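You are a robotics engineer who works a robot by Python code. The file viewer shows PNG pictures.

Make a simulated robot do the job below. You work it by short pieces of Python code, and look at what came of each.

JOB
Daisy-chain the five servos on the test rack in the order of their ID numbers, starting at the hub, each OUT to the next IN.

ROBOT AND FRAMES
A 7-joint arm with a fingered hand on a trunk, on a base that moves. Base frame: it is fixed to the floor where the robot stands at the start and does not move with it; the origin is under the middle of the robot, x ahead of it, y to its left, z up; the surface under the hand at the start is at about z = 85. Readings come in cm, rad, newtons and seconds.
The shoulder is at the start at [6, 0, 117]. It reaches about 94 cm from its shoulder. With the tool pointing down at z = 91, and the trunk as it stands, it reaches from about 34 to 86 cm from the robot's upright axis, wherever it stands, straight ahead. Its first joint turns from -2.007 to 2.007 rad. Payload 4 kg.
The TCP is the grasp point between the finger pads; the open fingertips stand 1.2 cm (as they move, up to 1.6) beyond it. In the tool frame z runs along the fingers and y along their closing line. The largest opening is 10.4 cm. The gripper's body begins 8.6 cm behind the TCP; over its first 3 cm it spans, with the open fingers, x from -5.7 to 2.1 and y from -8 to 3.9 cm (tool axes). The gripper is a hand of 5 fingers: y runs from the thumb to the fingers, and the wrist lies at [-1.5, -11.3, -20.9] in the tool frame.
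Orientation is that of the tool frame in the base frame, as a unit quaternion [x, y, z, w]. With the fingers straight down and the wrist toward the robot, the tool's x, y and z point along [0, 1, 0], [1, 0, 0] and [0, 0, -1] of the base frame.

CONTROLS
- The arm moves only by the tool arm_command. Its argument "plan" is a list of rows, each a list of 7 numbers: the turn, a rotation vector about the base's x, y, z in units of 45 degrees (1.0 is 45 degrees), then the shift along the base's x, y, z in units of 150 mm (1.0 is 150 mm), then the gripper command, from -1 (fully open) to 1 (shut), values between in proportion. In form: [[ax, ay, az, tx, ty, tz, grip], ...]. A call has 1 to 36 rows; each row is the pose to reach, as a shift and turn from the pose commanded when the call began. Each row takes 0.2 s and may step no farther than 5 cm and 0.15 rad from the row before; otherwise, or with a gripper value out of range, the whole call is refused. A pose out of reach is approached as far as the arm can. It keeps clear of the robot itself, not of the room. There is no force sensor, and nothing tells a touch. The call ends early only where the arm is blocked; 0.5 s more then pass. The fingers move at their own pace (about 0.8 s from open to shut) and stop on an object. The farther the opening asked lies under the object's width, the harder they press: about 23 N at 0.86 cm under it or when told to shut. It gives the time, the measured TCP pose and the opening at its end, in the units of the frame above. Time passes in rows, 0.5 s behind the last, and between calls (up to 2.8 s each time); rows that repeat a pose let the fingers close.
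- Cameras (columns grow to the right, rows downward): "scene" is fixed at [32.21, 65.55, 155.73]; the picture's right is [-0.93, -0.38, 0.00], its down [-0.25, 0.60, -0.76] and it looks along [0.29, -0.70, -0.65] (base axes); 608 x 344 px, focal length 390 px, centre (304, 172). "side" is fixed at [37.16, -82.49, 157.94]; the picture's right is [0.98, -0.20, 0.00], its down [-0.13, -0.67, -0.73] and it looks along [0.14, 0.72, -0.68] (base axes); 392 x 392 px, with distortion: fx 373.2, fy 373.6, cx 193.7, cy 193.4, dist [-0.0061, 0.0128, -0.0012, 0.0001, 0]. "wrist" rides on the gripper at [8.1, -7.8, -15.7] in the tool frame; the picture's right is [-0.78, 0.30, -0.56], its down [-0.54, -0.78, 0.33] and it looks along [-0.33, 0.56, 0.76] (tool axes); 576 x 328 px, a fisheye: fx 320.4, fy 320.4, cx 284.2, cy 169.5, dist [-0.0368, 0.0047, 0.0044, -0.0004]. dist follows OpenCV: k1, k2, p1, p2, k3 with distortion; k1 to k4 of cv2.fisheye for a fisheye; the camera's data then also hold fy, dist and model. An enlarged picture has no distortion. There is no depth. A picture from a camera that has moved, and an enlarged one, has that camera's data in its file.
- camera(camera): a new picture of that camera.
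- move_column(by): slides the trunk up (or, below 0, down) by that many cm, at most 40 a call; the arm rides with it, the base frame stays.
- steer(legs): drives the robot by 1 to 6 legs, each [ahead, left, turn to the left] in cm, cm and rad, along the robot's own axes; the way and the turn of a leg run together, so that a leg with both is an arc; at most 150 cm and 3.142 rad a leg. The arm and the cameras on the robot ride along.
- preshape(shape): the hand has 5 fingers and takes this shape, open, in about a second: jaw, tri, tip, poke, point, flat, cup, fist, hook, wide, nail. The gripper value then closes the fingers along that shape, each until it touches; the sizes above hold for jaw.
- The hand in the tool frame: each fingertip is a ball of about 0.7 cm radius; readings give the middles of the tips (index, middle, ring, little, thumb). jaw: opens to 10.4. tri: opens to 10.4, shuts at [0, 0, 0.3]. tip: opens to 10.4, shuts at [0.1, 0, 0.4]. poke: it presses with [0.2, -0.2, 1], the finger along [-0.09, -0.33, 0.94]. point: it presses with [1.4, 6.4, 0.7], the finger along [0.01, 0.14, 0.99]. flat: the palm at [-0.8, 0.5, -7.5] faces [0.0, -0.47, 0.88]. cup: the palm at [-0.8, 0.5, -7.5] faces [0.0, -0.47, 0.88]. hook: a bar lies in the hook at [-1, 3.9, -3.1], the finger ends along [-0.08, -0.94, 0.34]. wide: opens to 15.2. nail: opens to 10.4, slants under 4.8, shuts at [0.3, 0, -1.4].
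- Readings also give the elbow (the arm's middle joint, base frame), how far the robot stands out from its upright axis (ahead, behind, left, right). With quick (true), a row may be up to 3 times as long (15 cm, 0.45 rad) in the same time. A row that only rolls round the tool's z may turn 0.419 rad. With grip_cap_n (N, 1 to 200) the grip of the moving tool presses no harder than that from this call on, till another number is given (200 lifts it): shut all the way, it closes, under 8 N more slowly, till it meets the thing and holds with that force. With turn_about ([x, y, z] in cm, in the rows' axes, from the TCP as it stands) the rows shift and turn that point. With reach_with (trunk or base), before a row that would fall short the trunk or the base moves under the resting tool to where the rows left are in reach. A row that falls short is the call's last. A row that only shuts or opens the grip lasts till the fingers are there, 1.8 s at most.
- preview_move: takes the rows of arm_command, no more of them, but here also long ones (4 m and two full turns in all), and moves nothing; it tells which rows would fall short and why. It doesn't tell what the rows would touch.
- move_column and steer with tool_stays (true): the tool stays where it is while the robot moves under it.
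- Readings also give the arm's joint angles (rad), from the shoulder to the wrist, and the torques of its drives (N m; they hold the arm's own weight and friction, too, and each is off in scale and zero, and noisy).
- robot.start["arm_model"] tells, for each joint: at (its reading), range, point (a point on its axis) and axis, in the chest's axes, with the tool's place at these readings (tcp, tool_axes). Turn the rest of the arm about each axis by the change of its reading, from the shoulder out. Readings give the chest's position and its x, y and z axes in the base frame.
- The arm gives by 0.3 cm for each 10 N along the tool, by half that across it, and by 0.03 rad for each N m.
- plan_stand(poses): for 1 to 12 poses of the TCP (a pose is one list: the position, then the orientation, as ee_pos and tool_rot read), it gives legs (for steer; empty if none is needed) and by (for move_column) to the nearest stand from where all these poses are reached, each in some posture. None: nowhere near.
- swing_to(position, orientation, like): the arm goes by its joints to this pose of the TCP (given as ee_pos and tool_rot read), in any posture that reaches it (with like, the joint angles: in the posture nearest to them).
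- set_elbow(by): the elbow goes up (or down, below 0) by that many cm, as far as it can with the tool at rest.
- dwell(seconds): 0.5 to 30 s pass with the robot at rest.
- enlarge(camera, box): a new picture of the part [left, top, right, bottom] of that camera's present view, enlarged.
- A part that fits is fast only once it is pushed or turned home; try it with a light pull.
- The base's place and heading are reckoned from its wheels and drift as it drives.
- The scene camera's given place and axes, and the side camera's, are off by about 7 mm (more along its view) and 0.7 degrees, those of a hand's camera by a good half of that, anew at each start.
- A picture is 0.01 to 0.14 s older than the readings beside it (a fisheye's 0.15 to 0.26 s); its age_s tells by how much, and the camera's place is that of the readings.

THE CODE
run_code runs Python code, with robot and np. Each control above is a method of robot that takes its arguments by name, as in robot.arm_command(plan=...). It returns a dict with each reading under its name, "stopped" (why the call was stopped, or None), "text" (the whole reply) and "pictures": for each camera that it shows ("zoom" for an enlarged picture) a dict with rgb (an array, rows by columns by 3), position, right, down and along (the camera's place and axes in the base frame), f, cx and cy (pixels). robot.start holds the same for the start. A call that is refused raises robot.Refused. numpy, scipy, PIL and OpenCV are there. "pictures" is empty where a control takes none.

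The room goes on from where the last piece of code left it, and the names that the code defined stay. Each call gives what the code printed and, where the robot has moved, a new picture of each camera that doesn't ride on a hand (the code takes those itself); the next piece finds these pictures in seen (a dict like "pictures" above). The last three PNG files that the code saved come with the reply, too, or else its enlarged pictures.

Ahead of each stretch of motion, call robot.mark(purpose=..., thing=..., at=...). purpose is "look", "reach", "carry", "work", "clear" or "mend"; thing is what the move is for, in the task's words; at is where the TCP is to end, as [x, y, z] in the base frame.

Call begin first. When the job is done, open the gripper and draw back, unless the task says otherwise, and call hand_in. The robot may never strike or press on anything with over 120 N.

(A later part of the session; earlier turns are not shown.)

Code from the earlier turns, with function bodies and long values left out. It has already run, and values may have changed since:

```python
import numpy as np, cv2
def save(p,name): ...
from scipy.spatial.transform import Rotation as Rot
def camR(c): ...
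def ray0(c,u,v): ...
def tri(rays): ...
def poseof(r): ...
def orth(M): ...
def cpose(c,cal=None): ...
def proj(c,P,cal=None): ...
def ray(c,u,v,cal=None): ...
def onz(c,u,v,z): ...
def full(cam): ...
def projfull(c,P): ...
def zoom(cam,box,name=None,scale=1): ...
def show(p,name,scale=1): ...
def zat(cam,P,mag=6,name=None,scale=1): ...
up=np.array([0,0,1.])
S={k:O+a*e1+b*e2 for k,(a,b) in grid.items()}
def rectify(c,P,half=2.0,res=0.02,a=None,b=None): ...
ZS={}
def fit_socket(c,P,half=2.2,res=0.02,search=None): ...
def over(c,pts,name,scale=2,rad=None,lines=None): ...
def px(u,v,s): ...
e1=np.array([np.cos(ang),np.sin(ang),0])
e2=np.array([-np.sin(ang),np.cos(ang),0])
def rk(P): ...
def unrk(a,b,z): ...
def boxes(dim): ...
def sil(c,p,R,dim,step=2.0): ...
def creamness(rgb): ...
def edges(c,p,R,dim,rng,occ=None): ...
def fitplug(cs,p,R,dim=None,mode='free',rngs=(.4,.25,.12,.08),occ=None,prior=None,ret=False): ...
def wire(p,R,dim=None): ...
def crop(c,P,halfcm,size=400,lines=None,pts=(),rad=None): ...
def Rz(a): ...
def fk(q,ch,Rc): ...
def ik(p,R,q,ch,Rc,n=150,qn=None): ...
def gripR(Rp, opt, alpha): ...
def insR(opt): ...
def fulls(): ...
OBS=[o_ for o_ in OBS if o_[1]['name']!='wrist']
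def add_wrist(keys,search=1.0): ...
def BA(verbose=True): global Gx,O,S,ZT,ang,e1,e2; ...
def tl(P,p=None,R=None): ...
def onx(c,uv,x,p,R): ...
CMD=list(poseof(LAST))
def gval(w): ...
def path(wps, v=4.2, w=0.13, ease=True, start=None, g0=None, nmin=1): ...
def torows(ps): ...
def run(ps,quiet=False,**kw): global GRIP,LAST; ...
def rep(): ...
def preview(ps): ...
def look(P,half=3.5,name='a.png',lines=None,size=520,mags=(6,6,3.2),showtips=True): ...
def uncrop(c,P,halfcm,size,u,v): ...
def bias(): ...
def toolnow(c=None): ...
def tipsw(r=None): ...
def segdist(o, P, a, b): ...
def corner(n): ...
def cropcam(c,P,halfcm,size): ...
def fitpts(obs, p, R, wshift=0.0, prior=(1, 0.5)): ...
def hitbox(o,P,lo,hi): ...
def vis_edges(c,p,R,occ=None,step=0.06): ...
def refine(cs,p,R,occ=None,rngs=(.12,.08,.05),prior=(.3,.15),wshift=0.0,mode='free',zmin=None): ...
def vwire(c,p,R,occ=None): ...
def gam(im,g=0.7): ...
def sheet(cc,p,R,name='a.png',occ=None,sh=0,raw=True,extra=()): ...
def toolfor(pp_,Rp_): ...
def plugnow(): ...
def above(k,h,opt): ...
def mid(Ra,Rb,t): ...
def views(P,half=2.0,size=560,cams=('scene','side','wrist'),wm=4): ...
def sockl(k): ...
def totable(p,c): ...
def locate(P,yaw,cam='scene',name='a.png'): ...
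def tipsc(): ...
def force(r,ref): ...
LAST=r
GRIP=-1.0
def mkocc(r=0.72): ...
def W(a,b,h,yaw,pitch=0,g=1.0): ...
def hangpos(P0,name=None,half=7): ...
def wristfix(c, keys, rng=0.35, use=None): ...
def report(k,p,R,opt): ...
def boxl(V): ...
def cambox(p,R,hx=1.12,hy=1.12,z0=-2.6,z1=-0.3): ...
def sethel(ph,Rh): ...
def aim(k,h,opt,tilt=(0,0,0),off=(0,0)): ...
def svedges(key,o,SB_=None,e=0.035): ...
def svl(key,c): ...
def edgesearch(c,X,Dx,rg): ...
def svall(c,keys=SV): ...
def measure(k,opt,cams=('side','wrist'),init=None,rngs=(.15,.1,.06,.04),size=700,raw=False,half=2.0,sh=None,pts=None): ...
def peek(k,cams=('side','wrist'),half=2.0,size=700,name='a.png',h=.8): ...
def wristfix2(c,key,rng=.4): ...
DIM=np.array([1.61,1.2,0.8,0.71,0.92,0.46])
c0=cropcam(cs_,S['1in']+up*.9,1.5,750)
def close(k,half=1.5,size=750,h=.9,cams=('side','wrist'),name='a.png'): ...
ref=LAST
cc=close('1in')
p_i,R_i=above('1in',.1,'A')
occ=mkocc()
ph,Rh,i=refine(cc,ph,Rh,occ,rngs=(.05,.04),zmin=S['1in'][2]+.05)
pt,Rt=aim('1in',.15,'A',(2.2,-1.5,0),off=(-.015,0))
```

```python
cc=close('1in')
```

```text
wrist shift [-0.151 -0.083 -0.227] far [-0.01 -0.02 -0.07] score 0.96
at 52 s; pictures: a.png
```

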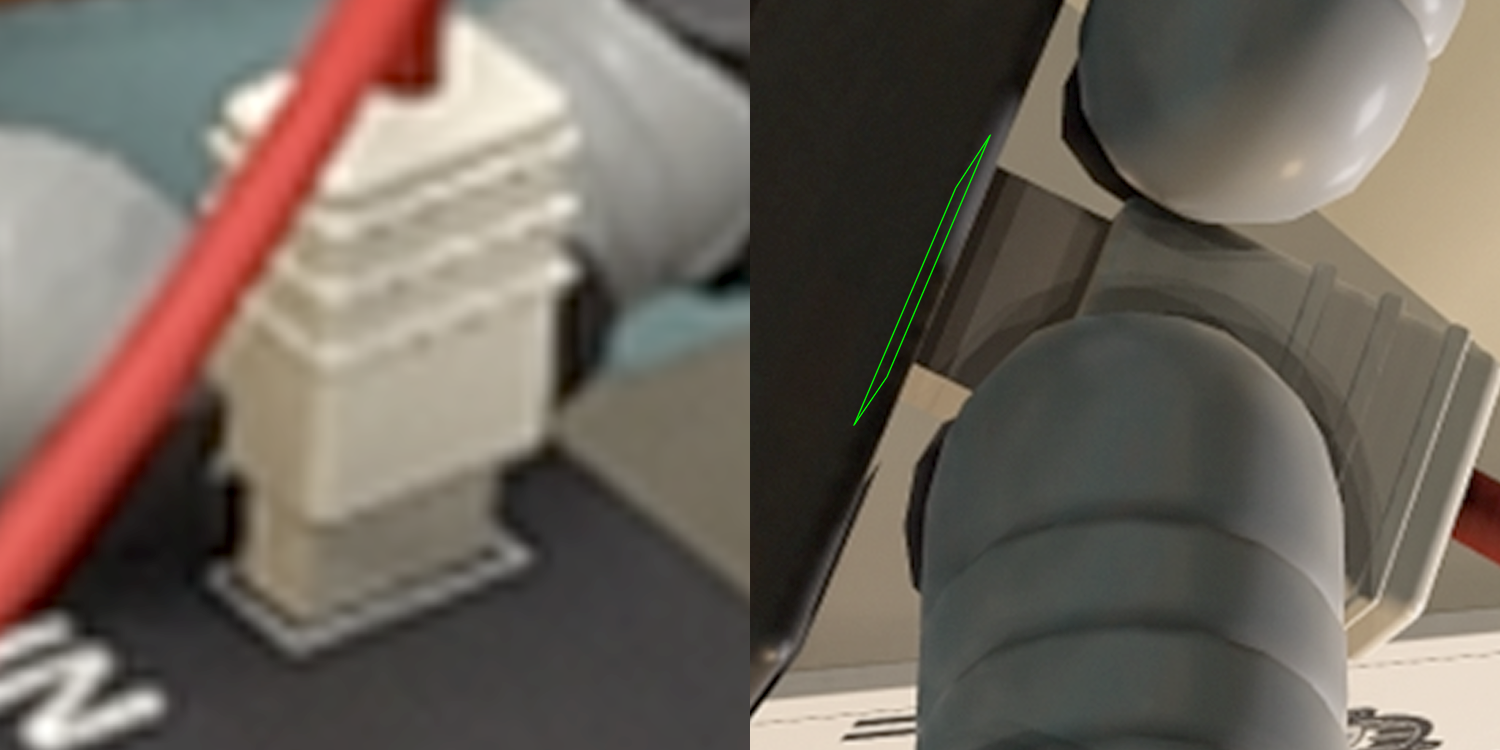

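```python
p_,R_=CMD[0].copy(),CMD[1].copy()
run([(p_-up*h,R_,1.0) for h in (.13,.26)],grip_cap_n=200)
print('F',force(LAST,ref))
```

```text
t 53.0 tcp [ 0.396 -0.516 89.11 ] err [0.1   0.011 0.387] rot [-0.14 -0.33 -0.06] w 0.26 tips [0.36, 0.83, -1.3] [0.23, -1.28, -1.41] 
 q [-0.927, 1.222, -0.426, 1.641, 1.934, -0.946, -1.833] tau [0.26, -18.39, -1.04, -0.77, 0.67, 0.36, 0.27] elbow [-27.  21. 129.]
["joints allow a turn about the tool's z of: [1.92, -0.873]"]
F [ 0.8  1.  11.7]
at 53 s; pictures: scene, side
```

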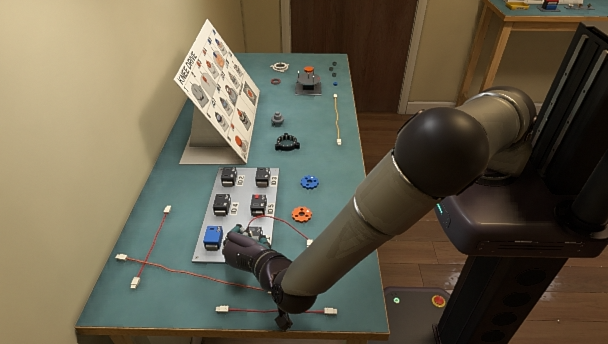

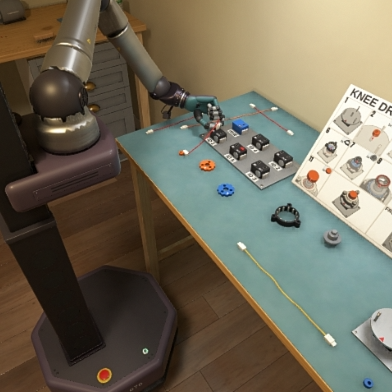

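```python
cc=close('1in')
```

```text
wrist shift [ 0.001 -0.017 -0.191] far [-0.08 -0.09 -0.1 ] score 0.95
at 53 s; pictures: a.png
```

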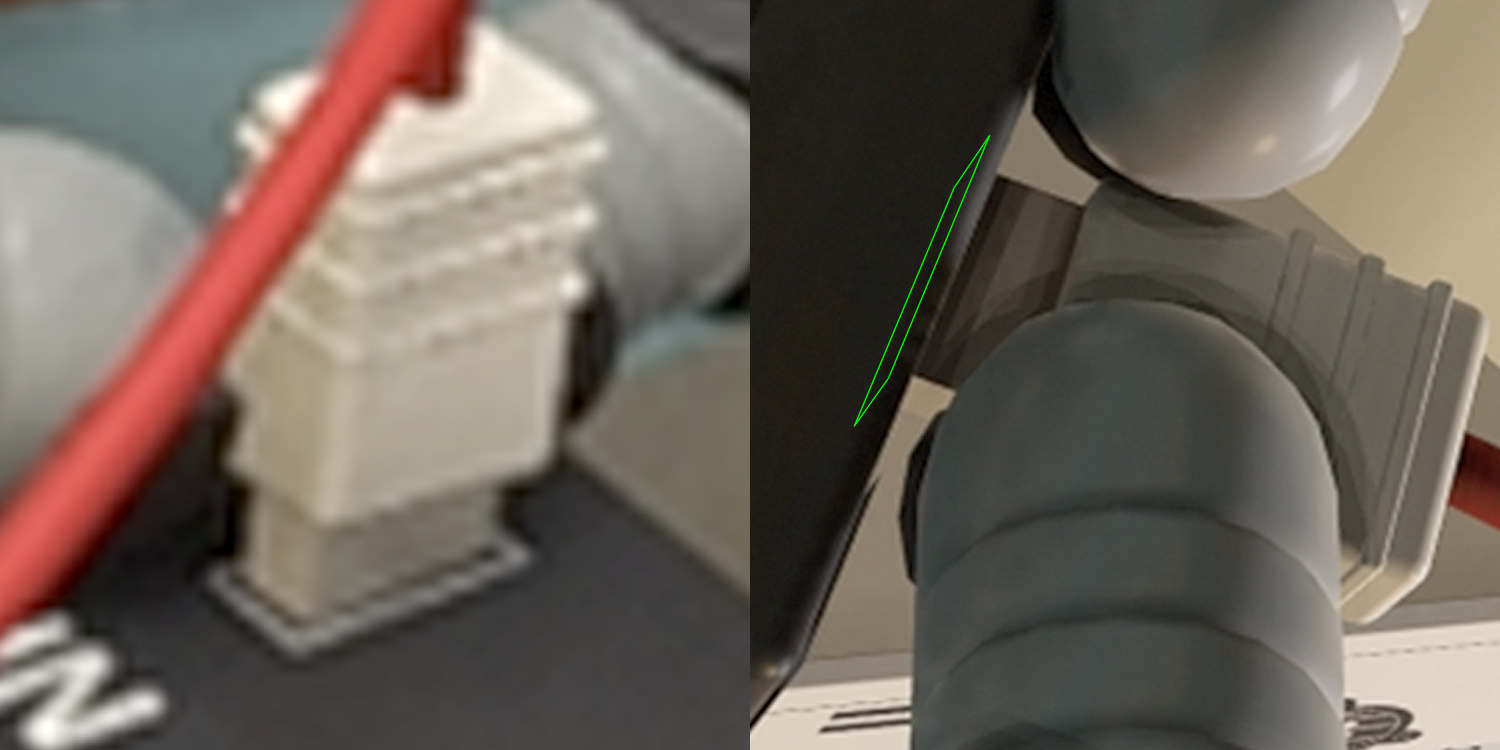

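```python
p_i,R_i=above('1in',-.17,'A')
ph,Rh,i=fitpts([(cc[0],{'r++':(255,92),'r--':(590,105),'r+-':(360,180),'f--':(553,468),'f+-':(328,522),'f++':(225,460),'c':(428,88)}),(cc[1],{'f-+':(355,180),'r-+':(732,310),'r++':(668,575),'m-+':(335,208)})],p_i,R_i); print(i['res']); report('1in',ph,Rh,'A')
ph,Rh,i=refine(cc,ph,Rh,occ,rngs=(.05,.04),zmin=S['1in'][2]+.1); report('1in',ph,Rh,'A')
sheet(cc,ph,Rh,occ=mkocc(),raw=False,extra=sockl('1in'))
```

```text
[-0.02  0.    0.02  0.01  0.01 -0.03  0.03 -0.05  0.    0.01 -0.03 -0.07 -0.02  0.03  0.02 -0.01 -0.04 -0.01 -0.04 -0.01 -0.    0.06]
nose tip a,b,h [-0.029 -0.1   -0.156] rot about a,b,z [-2.2  5.   0.5]
nose tip a,b,h [-0.042 -0.056 -0.135] rot about a,b,z [-0.1  4.7 -1.4]
at 53 s; pictures: a.png
```

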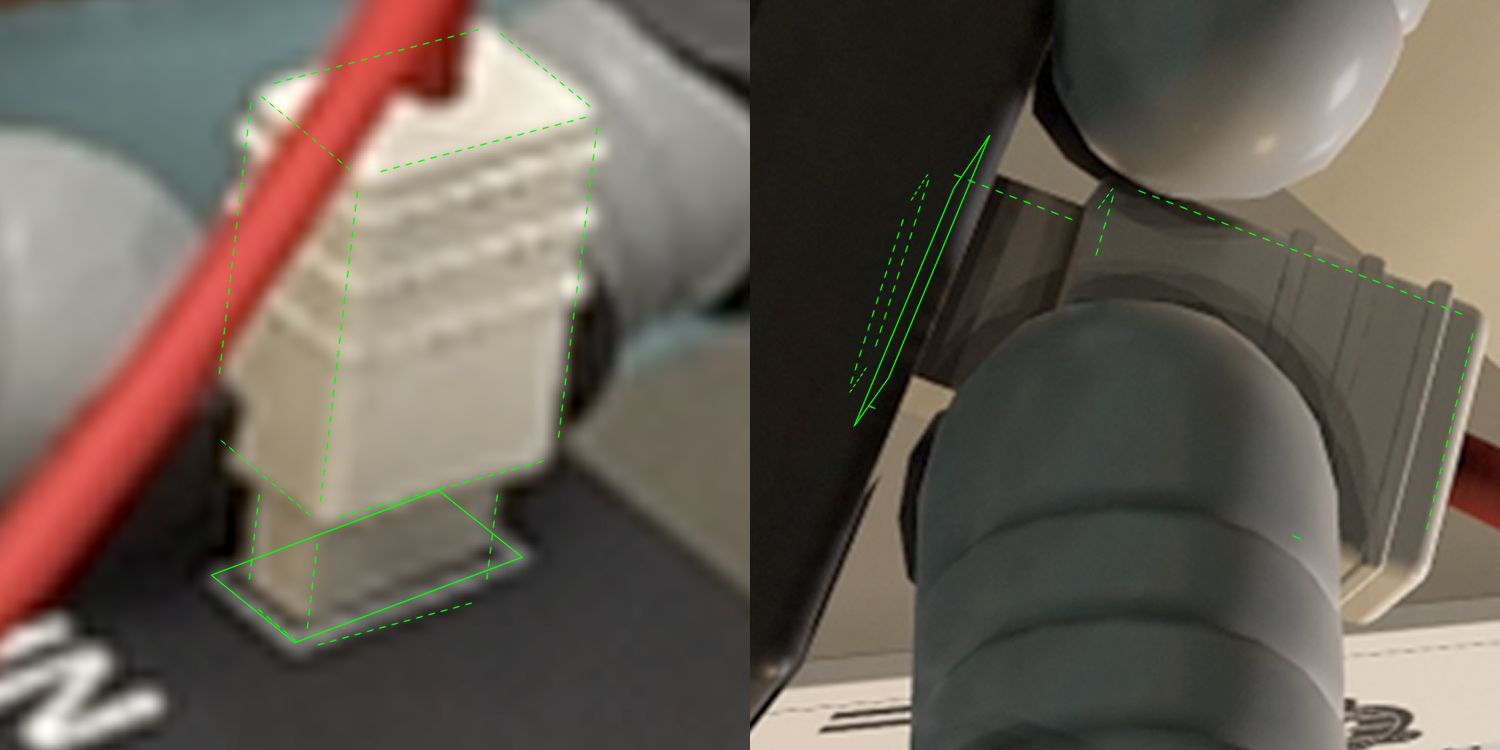

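```python
tip=S['1in']-up*.15
dR=Rot.from_rotvec(np.radians(-4.5)*e2).as_matrix()
p_,R_=CMD[0].copy(),CMD[1].copy()
pt=tip+dR@(p_+up*.4-tip)+.1*e1+.02*e2-up*.4; Rt=dR@R_; print(rk(cambox(pt+up*.35,Rt))[:,2].min())
run([(p_+up*.35,R_,1.0),(p_+up*.35+e1*.1,R_,1.0),(pt+up*.35,Rt,1.0),(pt+up*.2,Rt,1.0),(pt+up*.05,Rt,1.0)])
print('F',force(LAST,ref))
```

```text
85.03142174936009
t 54.3 tcp [ 0.394 -0.494 89.1  ] err [0.048 0.013 0.306] rot [-0.15 -0.06  0.08] w 0.15 tips [0.29, 0.88, -1.18] [0.11, -1.29, -1.38] 
 q [-0.955, 1.244, -0.445, 1.648, 1.915, -0.962, -1.735] tau [0.57, -19.25, -2.51, -0.78, 0.41, 0.12, 0.21] elbow [-28.  21. 128.]
["joints allow a turn about the tool's z of: [1.92, -1.047]"]
F [-0.1  1.9  9.1]
at 54 s; pictures: scene, side
```

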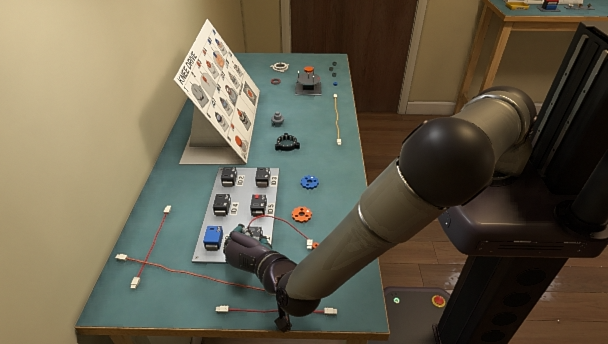

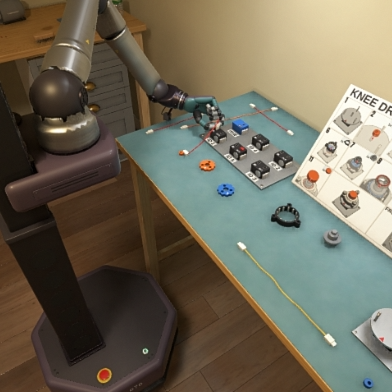

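```python
cc=close('1in')
```

```text
wrist shift [-0.013 -0.034 -0.233] far [-0.03 -0.05 -0.1 ] score 0.97
at 54 s; pictures: a.png
```

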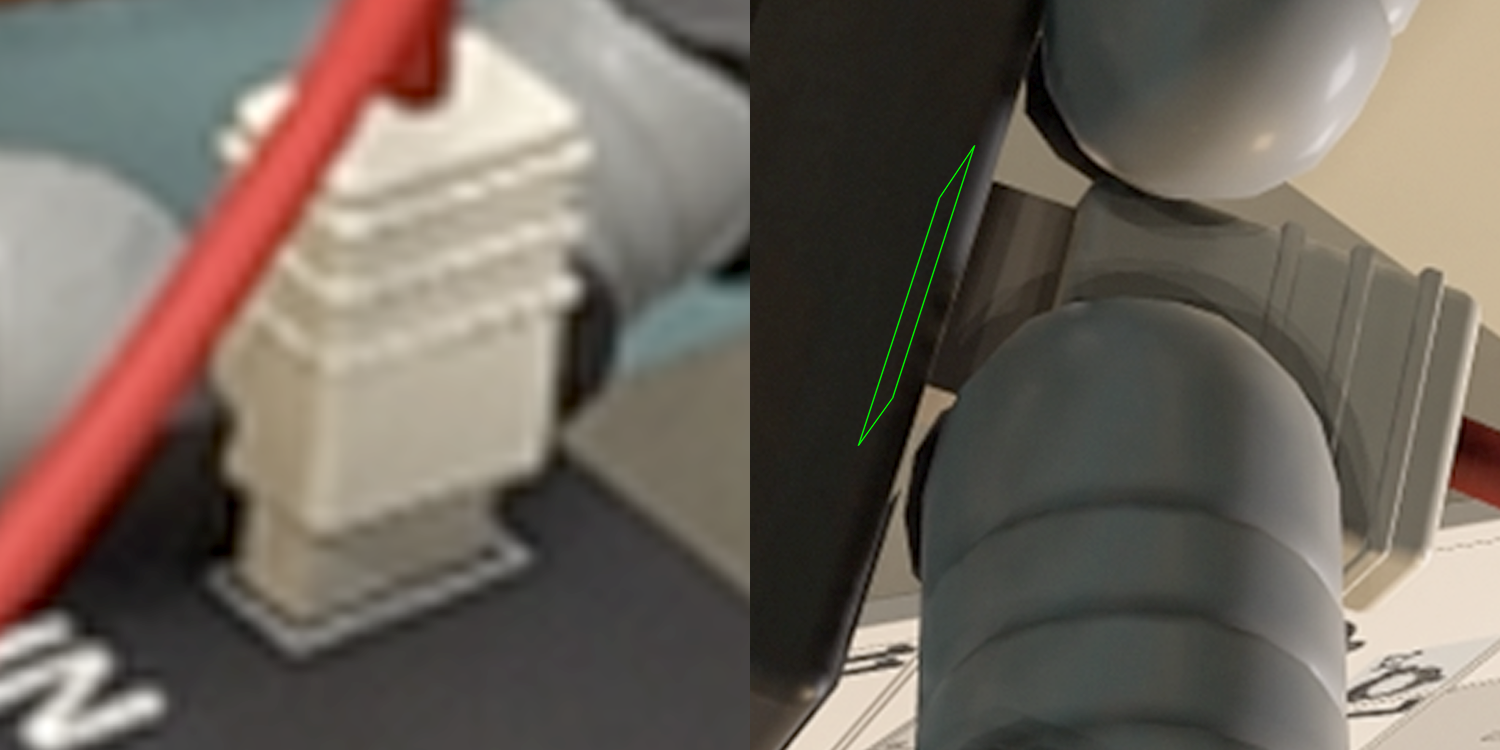

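```python
def plan_view(c,k,half=1.0,res=.003,grid=True):
    im=rectify(c,S[k],half,res).copy(); n=im.shape[0]
    if grid:
        for t in np.arange(-.6,.61,.1):
            i=int(round((t+half)/res)); col=(255,0,255) if abs(t)<1e-6 else (0,255,0)
            im[i,::9]=col; im[::9,i]=col
    return im
cs_=zat('side',S['1in'],6)
show(np.hstack([plan_view(cs_,'1in'),plan_view(ZS['side','1in'],'1in')]),'a.png')
show(np.hstack([plan_view(c0,'1in'),plan_view([o_[1] for o_ in OBS if o_[0]=='1in' and o_[1]['name']=='wrist'][0],'1in')]),'b.png')
print(rk(cambox(*toolnow()))[:,2].min())
```

```text
84.92430484911667
at 54 s; pictures: a.png, b.png
```

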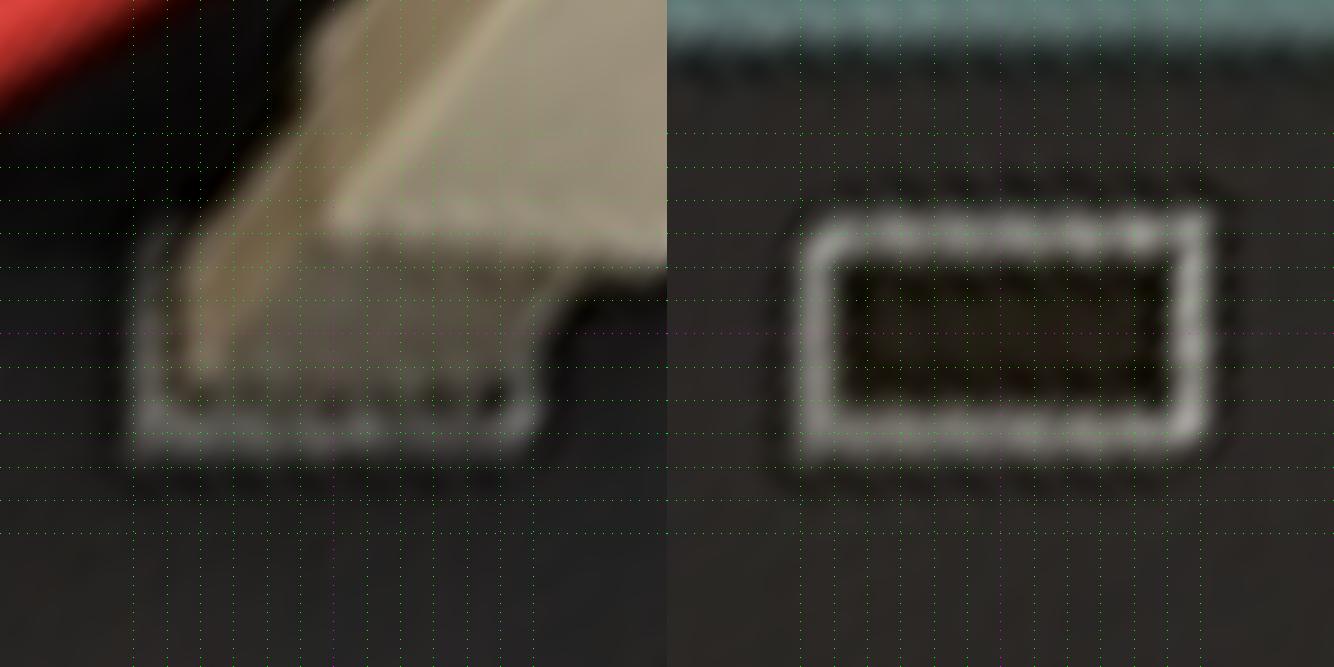

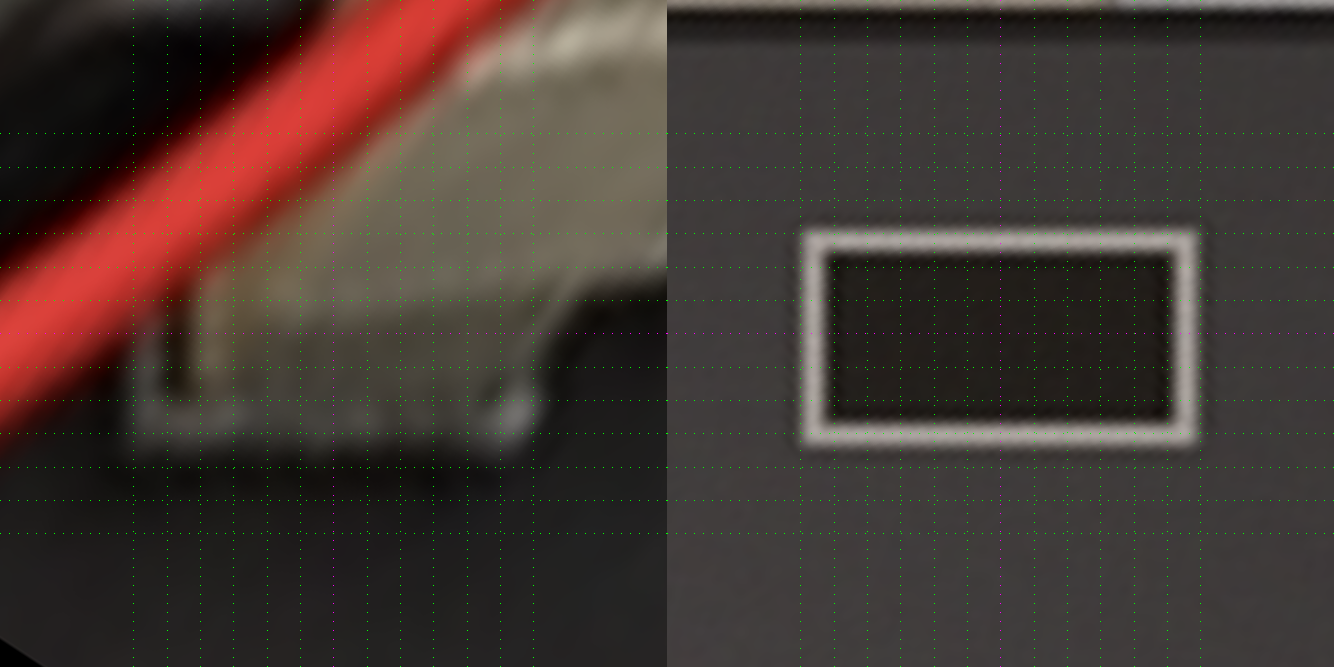

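```python
p_,R_=CMD[0].copy(),CMD[1].copy()
robot.mark(purpose='mend',thing='red cable plug in ID 1 IN (grip it anew, higher)',at=(p_+up*.3).tolist())
run([(p_+up*.25,R_,1.0),(p_+up*.25,R_,gval(1.7))])
print('F',force(LAST,ref))
```

```text
t 55.9 tcp [ 0.428 -0.518 89.2  ] err [ 0.081 -0.011  0.156] rot [-0.12  0.15 -0.05] w 1.79 tips [0.27, 1.6, -1.29] [0.19, -1.69, -1.44] 
 q [-0.953, 1.243, -0.445, 1.649, 1.915, -0.96, -1.737] tau [-0.32, -23.11, -5.23, -1.61, -0.53, -0.68, 0.07] elbow [-28.  21. 128.]
["joints allow a turn about the tool's z of: [1.92, -1.047]"]
F [-0.5 -0.   0. ]
at 56 s; pictures: scene, side
```

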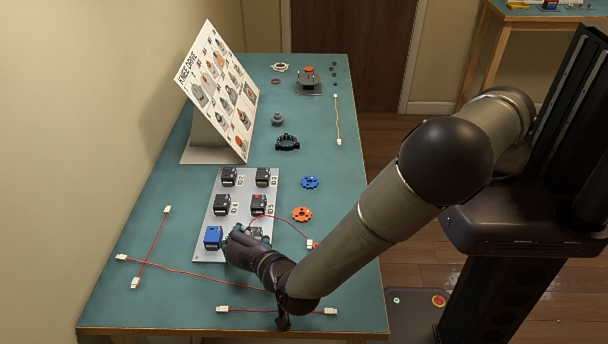

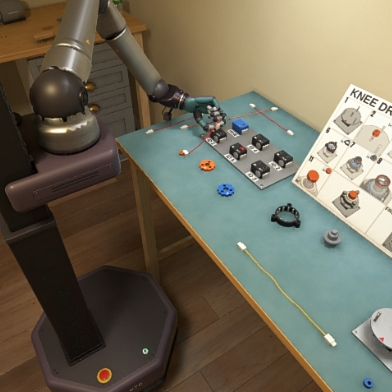

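```python
cc=close('1in',half=2.2); zoom('side',[160,100,250,190],'b.png',2)
```

```text
wrist shift [-0.168 -0.106 -0.292] far [-0.06 -0.06 -0.02] score 0.95
at 56 s; pictures: a.png, b.png
```

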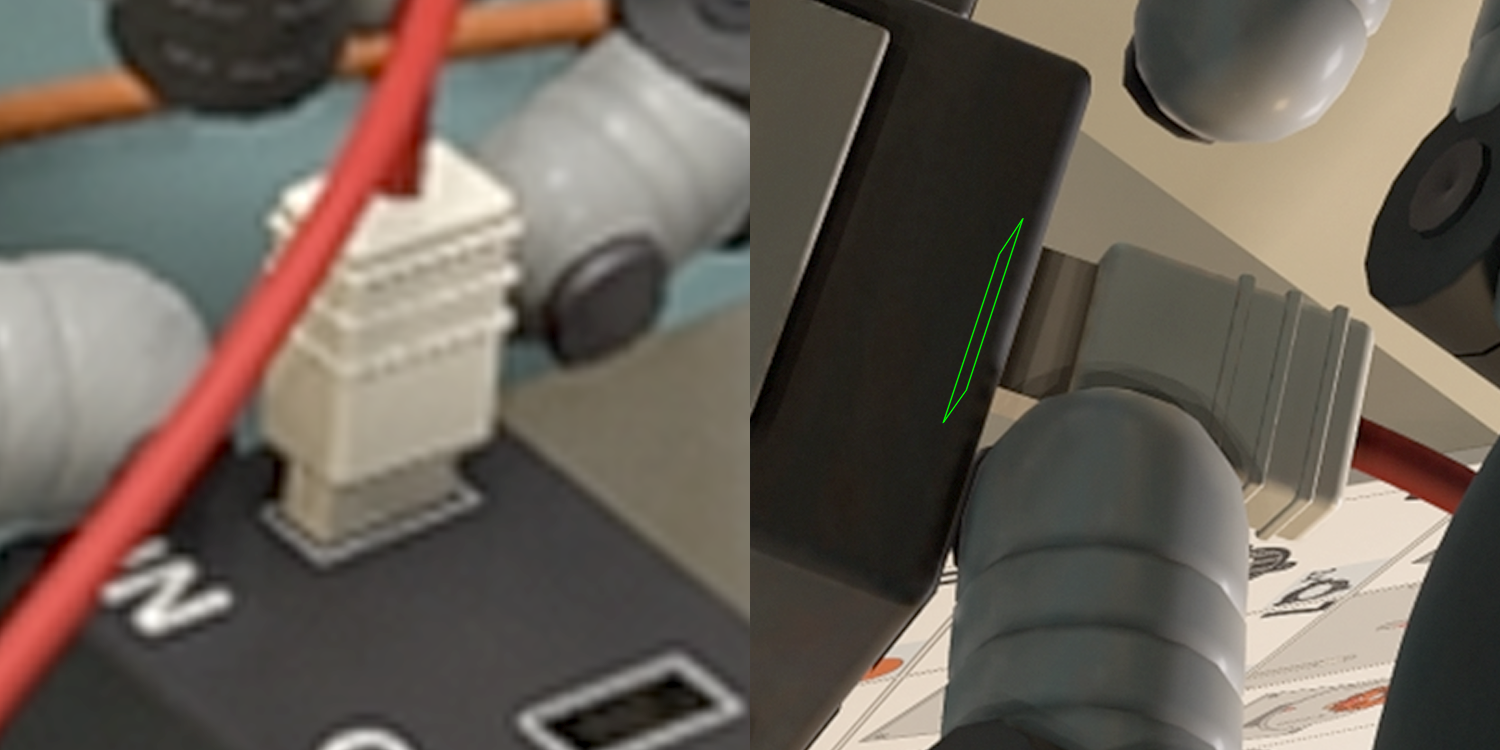

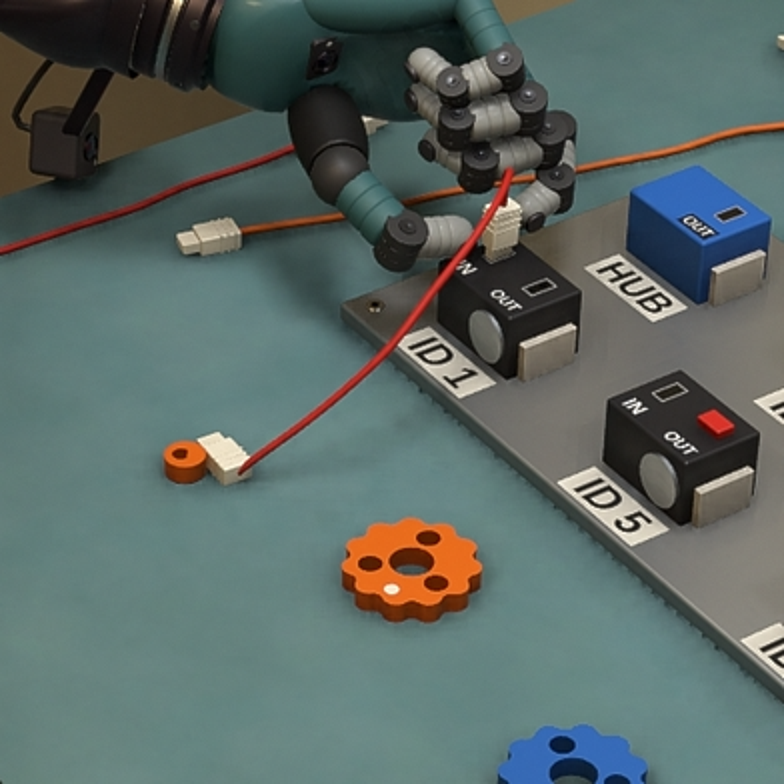

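```python
Ts=[]
for n,a,b in (('index',(590,240),(497,27)),('thumb',(78,388),(362,522))):
    P,d=tri([ray(cc[0],*a),ray(cc[1],*b)]); Ts.append(P); print(n,rk(P),d,(P-CMD[0])@CMD[1])
bm=((Ts[0]+Ts[1])/2-CMD[0])@CMD[1]; print(bm)
Rt=gripR(insR('A'),'A',35); gp=S['1in']+up*1.6+e1*.03; pt=gp-Rt@bm
print(np.degrees(Rot.from_matrix(Rt@CMD[1].T).as_rotvec()@np.array([e1,e2,up]).T))
ps=path([(CMD[0]*.5+pt*.5+up*.2,mid(CMD[1],Rt,.5),gval(2.0)),(pt,Rt,gval(2.0))],nmin=4); ps=[(p,R,gval(2.1)) for p,R,_ in ps]
run(ps)
```

```text
index [ 2.059  0.673 89.47 ] [0.07241889238474891, 0.07241889238475345] [ 0.039  1.726 -1.236]
thumb [-1.339  1.085 89.445] [0.08794232589608564, 0.08794232589612334] [ 0.132 -1.671 -1.651]
[ 0.085  0.028 -1.444]
[15.039  1.35   0.011]
t 57.2 tcp [ 0.018 -1.206 89.49 ] err [0.016 0.025 0.004] rot [-0.11 -0.04 -0.09] w 2.07 tips [0.29, 1.81, -1.35] [0.18, -1.81, -1.44] 
 q [-0.911, 1.079, -0.468, 1.796, 1.843, -0.716, -1.613] tau [-0.42, -22.16, -4.87, -1.96, -0.51, -0.6, 0.13] elbow [-28.  19. 133.]
["joints allow a turn about the tool's z of: [5.411, -0.873]"]
at 57 s; pictures: scene, side
```

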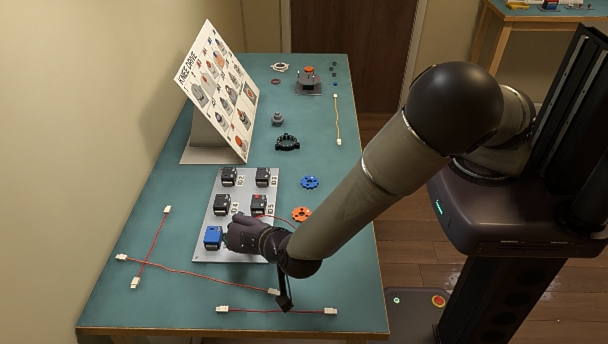

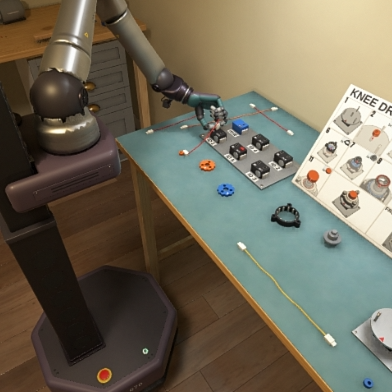

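```python
cc=close('1in',half=2.2,h=1.3)
show(np.hstack([over(dict(c,rgb=gam(c['rgb'])),[gp+e1*1.8,gp-e1*1.8],None,1,.73) for c in cc]),'a.png')
```

```text
wrist shift [-0.073  0.001 -0.201] far [-0.03  0.01 -0.21] score 0.75
at 57 s; pictures: a.png
```

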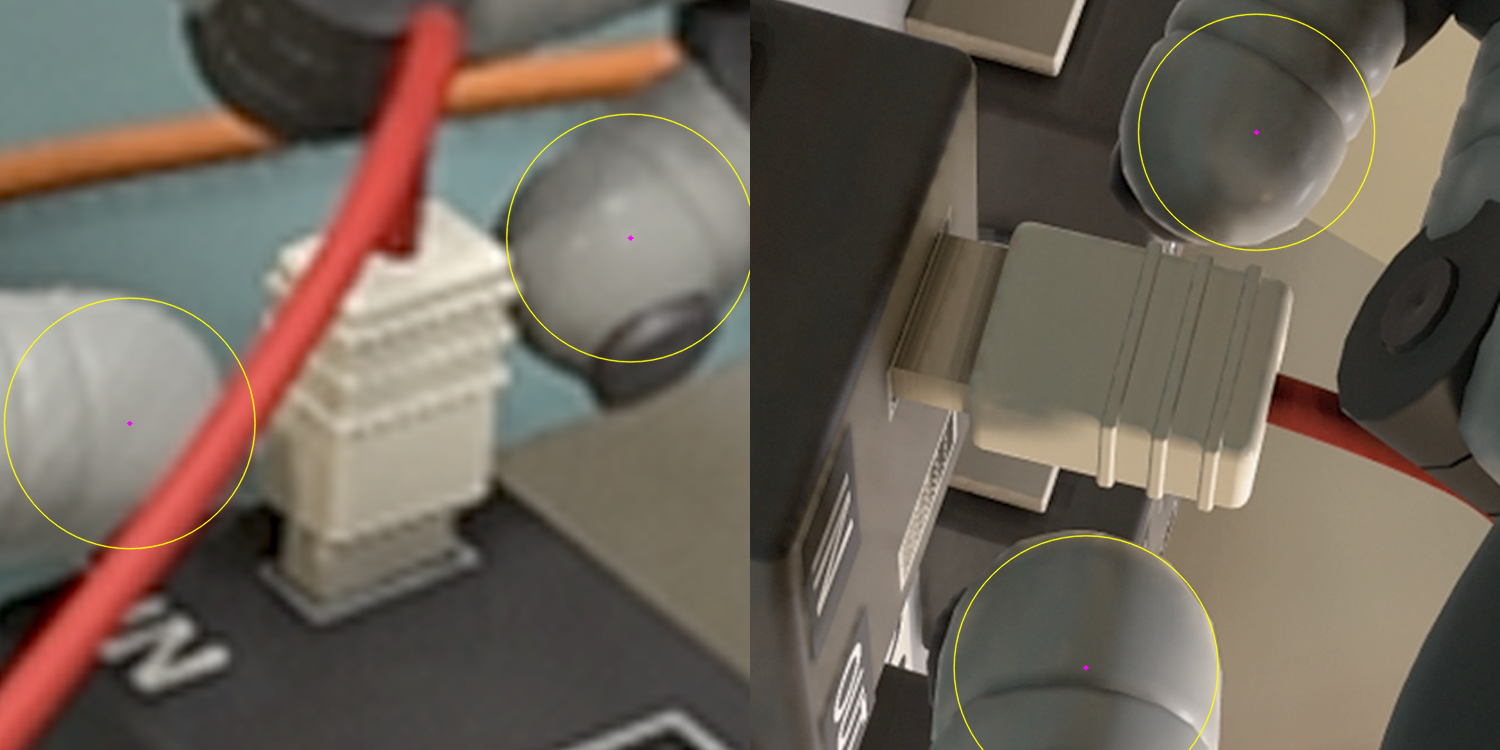

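```python
p_,R_=CMD[0]+up*.12+e1*.04,CMD[1].copy(); ref=LAST
robot.mark(purpose='work',thing='red cable plug into ID 1 IN',at=(p_-up*.8).tolist())
run([(p_,R_,GRIP),(p_,R_,1.0)]+[(p_-up*h,R_,1.0) for h in (.2,.4,.6,.8)])
print('F',force(LAST,ref))
```

```text
t 59.4 tcp [ 0.184 -1.25  89.27 ] err [ 0.141 -0.018  0.464] rot [ 0.05 -0.34 -0.19] w 0.71 tips [0.33, 1.0, -1.33] [0.11, -1.11, -1.58] 
 q [-0.906, 1.091, -0.464, 1.785, 1.841, -0.719, -1.606] tau [-0.89, -17.43, 0.52, -0.81, 0.72, 0.81, 0.21] elbow [-28.  19. 133.]
["joints allow a turn about the tool's z of: [5.411, -0.873]"]
F [ 2.2 -1.2 13.1]
at 59 s; pictures: scene, side
```

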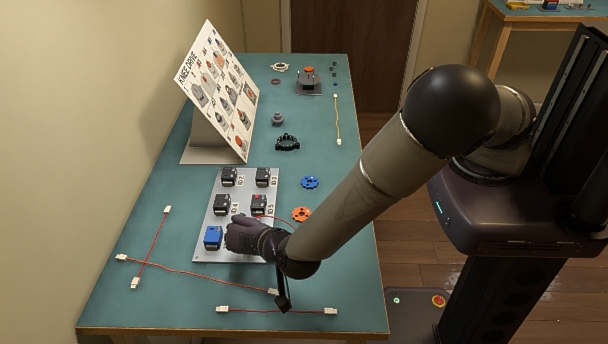

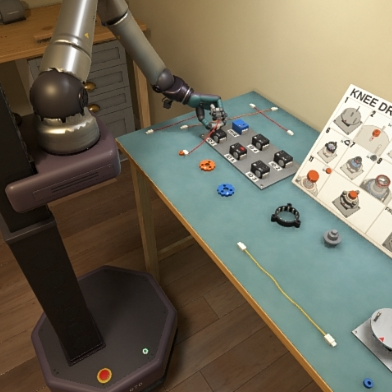

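```python
cc=close('1in',half=2.0,h=1.0)
```

```text
wrist shift [-0.116 -0.03  -0.137] far [ 0.04  0.04 -0.03] score 0.76
at 59 s; pictures: a.png
```

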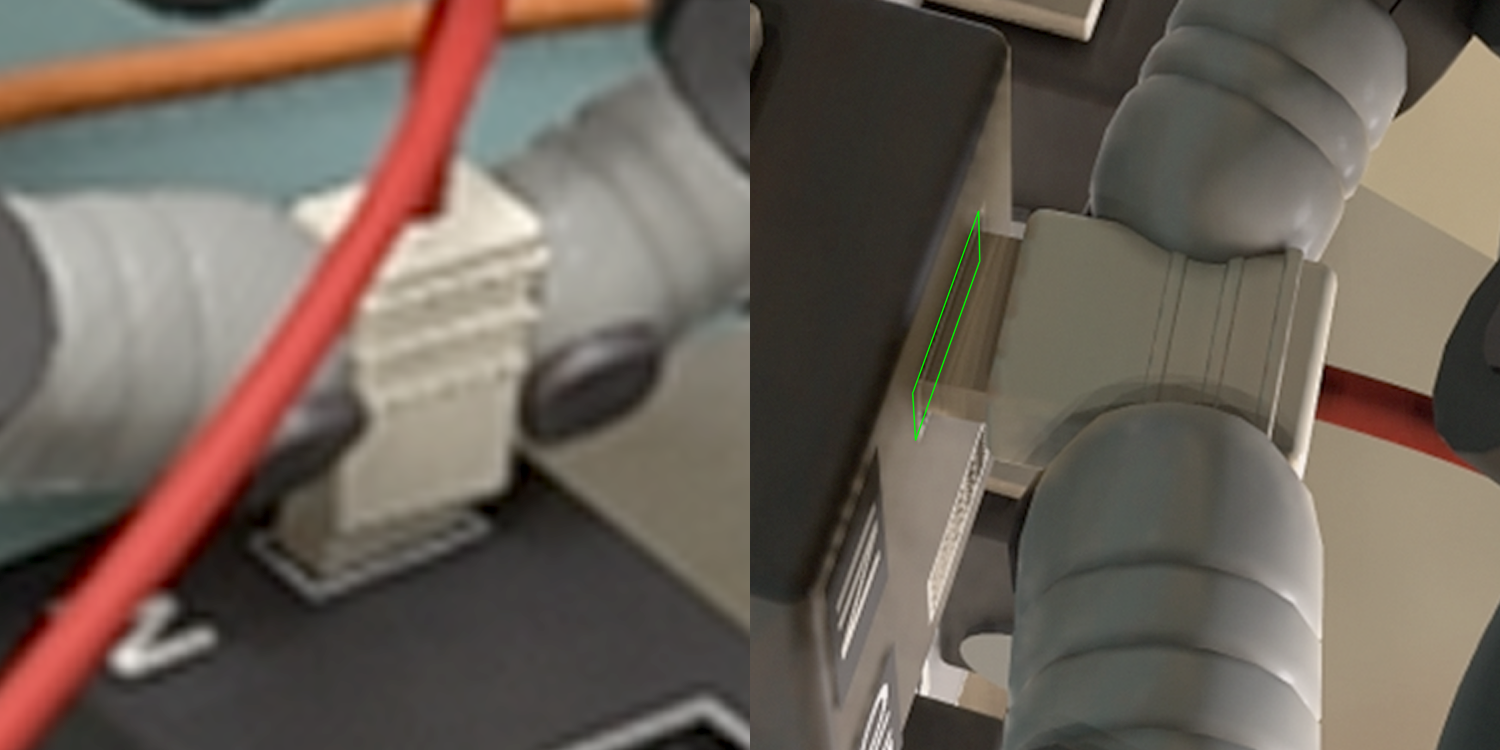

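```python
p_,R_=CMD[0].copy(),CMD[1].copy()
run([(p_-e1*.15+e2*.02,R_,1.0),(p_-e1*.26+e2*.03-up*.15,R_,1.0),(p_-e1*.26+e2*.03-up*.35,R_,1.0),(p_-e1*.26+e2*.03-up*.5,R_,1.0)])
print('F',force(LAST,ref))
```

```text
t 60.5 tcp [ 0.018 -1.206 88.98 ] err [ 0.236 -0.005  0.674] rot [ 0.11 -0.63 -0.4 ] w 0.71 tips [0.29, 1.09, -1.32] [0.09, -1.05, -1.66] 
 q [-0.909, 1.1, -0.464, 1.787, 1.836, -0.721, -1.588] tau [-1.24, -14.64, 3.37, 0.57, 1.39, 1.32, 0.2] elbow [-28.  19. 133.]
["joints allow a turn about the tool's z of: [5.411, -0.873]"]
F [ 5.3 -1.5 19.3]
at 60 s; pictures: scene, side
```

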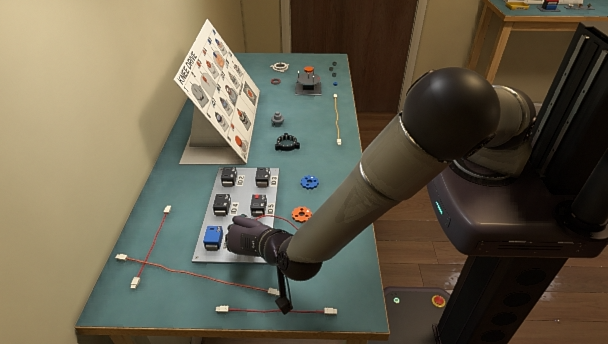

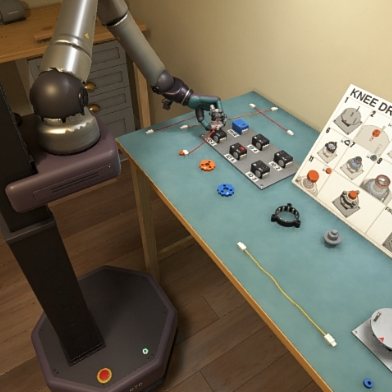

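```python
cc=close('1in',half=2.0,h=1.0)
```

```text
wrist shift [-0.099 -0.021 -0.178] far [-0.01 -0.   -0.03] score 0.71
at 60 s; pictures: a.png
```

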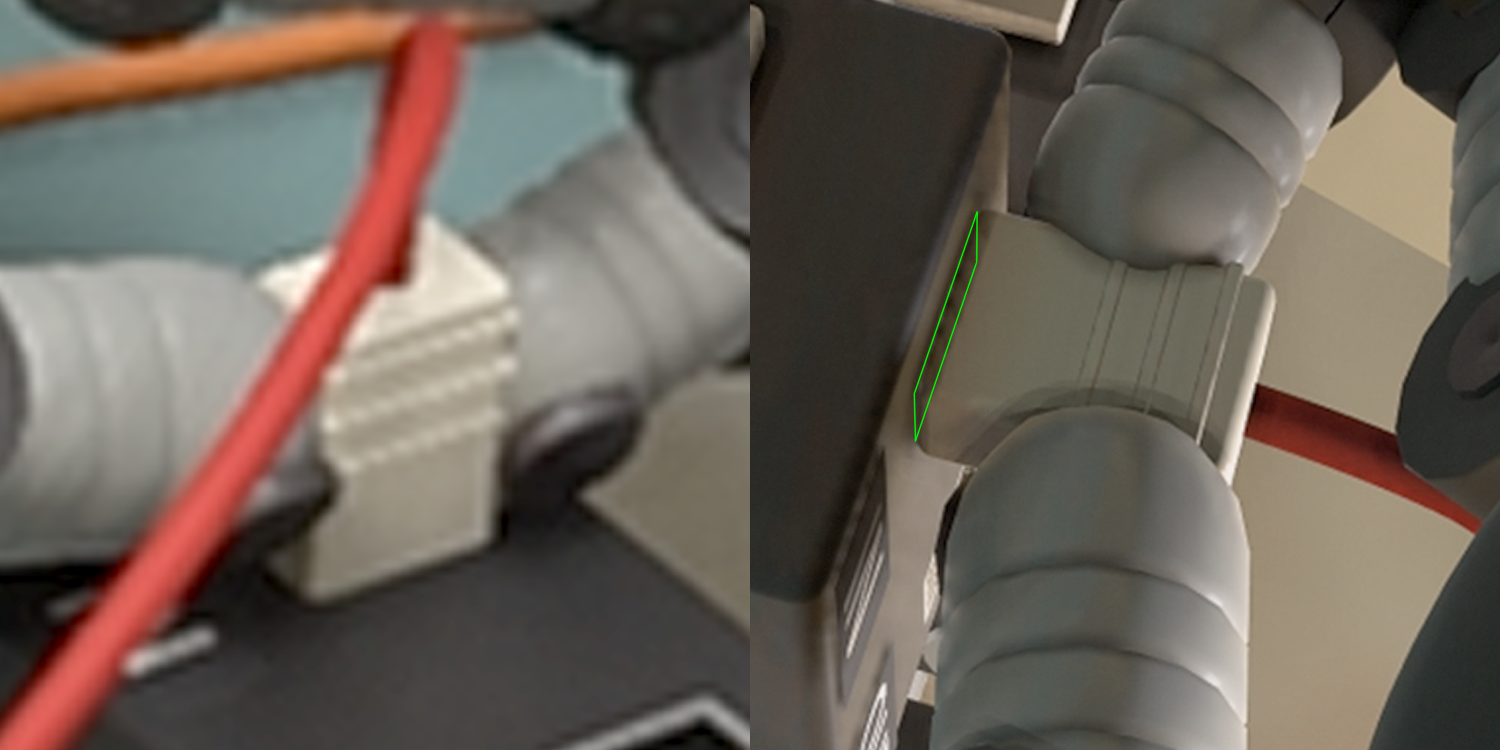

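```python
p_,R_=CMD[0].copy(),CMD[1].copy()
run([(p_+e1*.02-up*.15,R_,1.0),(p_+e1*.02-up*.32,R_,1.0)])
print('F',force(LAST,ref))
```

```text
t 61.1 tcp [ 0.064 -1.364 88.78 ] err [ 0.261 -0.162  0.794] rot [ 0.11 -0.63 -0.4 ] w 0.72 tips [0.29, 1.09, -1.32] [0.09, -1.05, -1.66] 
 q [-0.908, 1.105, -0.463, 1.782, 1.836, -0.723, -1.587] tau [-1.02, -13.27, 4.23, 0.11, 1.28, 2.05, 0.32] elbow [-28.  19. 132.]
["joints allow a turn about the tool's z of: [5.411, -0.873]"]
F [ 2.9 -1.1 24.2]
at 61 s; pictures: scene, side
```

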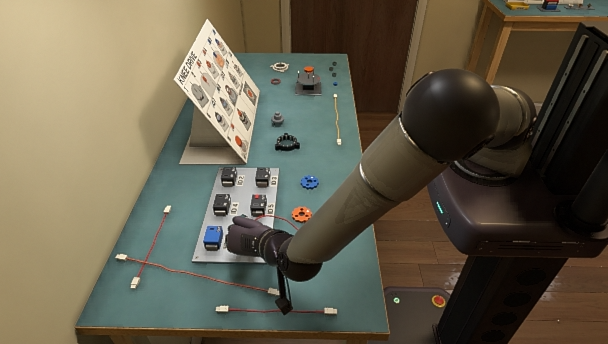

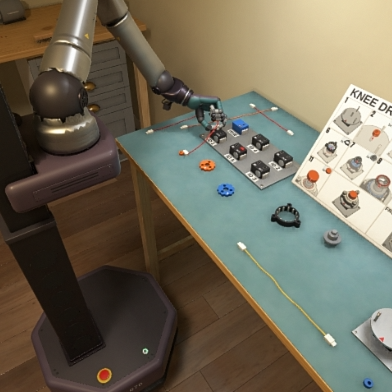

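```python
cc=close('1in',half=2.0,h=1.0)
p_i,R_i=above('1in',-DIM[3],'A'); sheet(cc,p_i,R_i,'b.png',raw=False)
```

```text
wrist shift [-0.021  0.016 -0.206] far [-0.06 -0.05 -0.06] score 0.7
at 61 s; pictures: a.png, b.png
```

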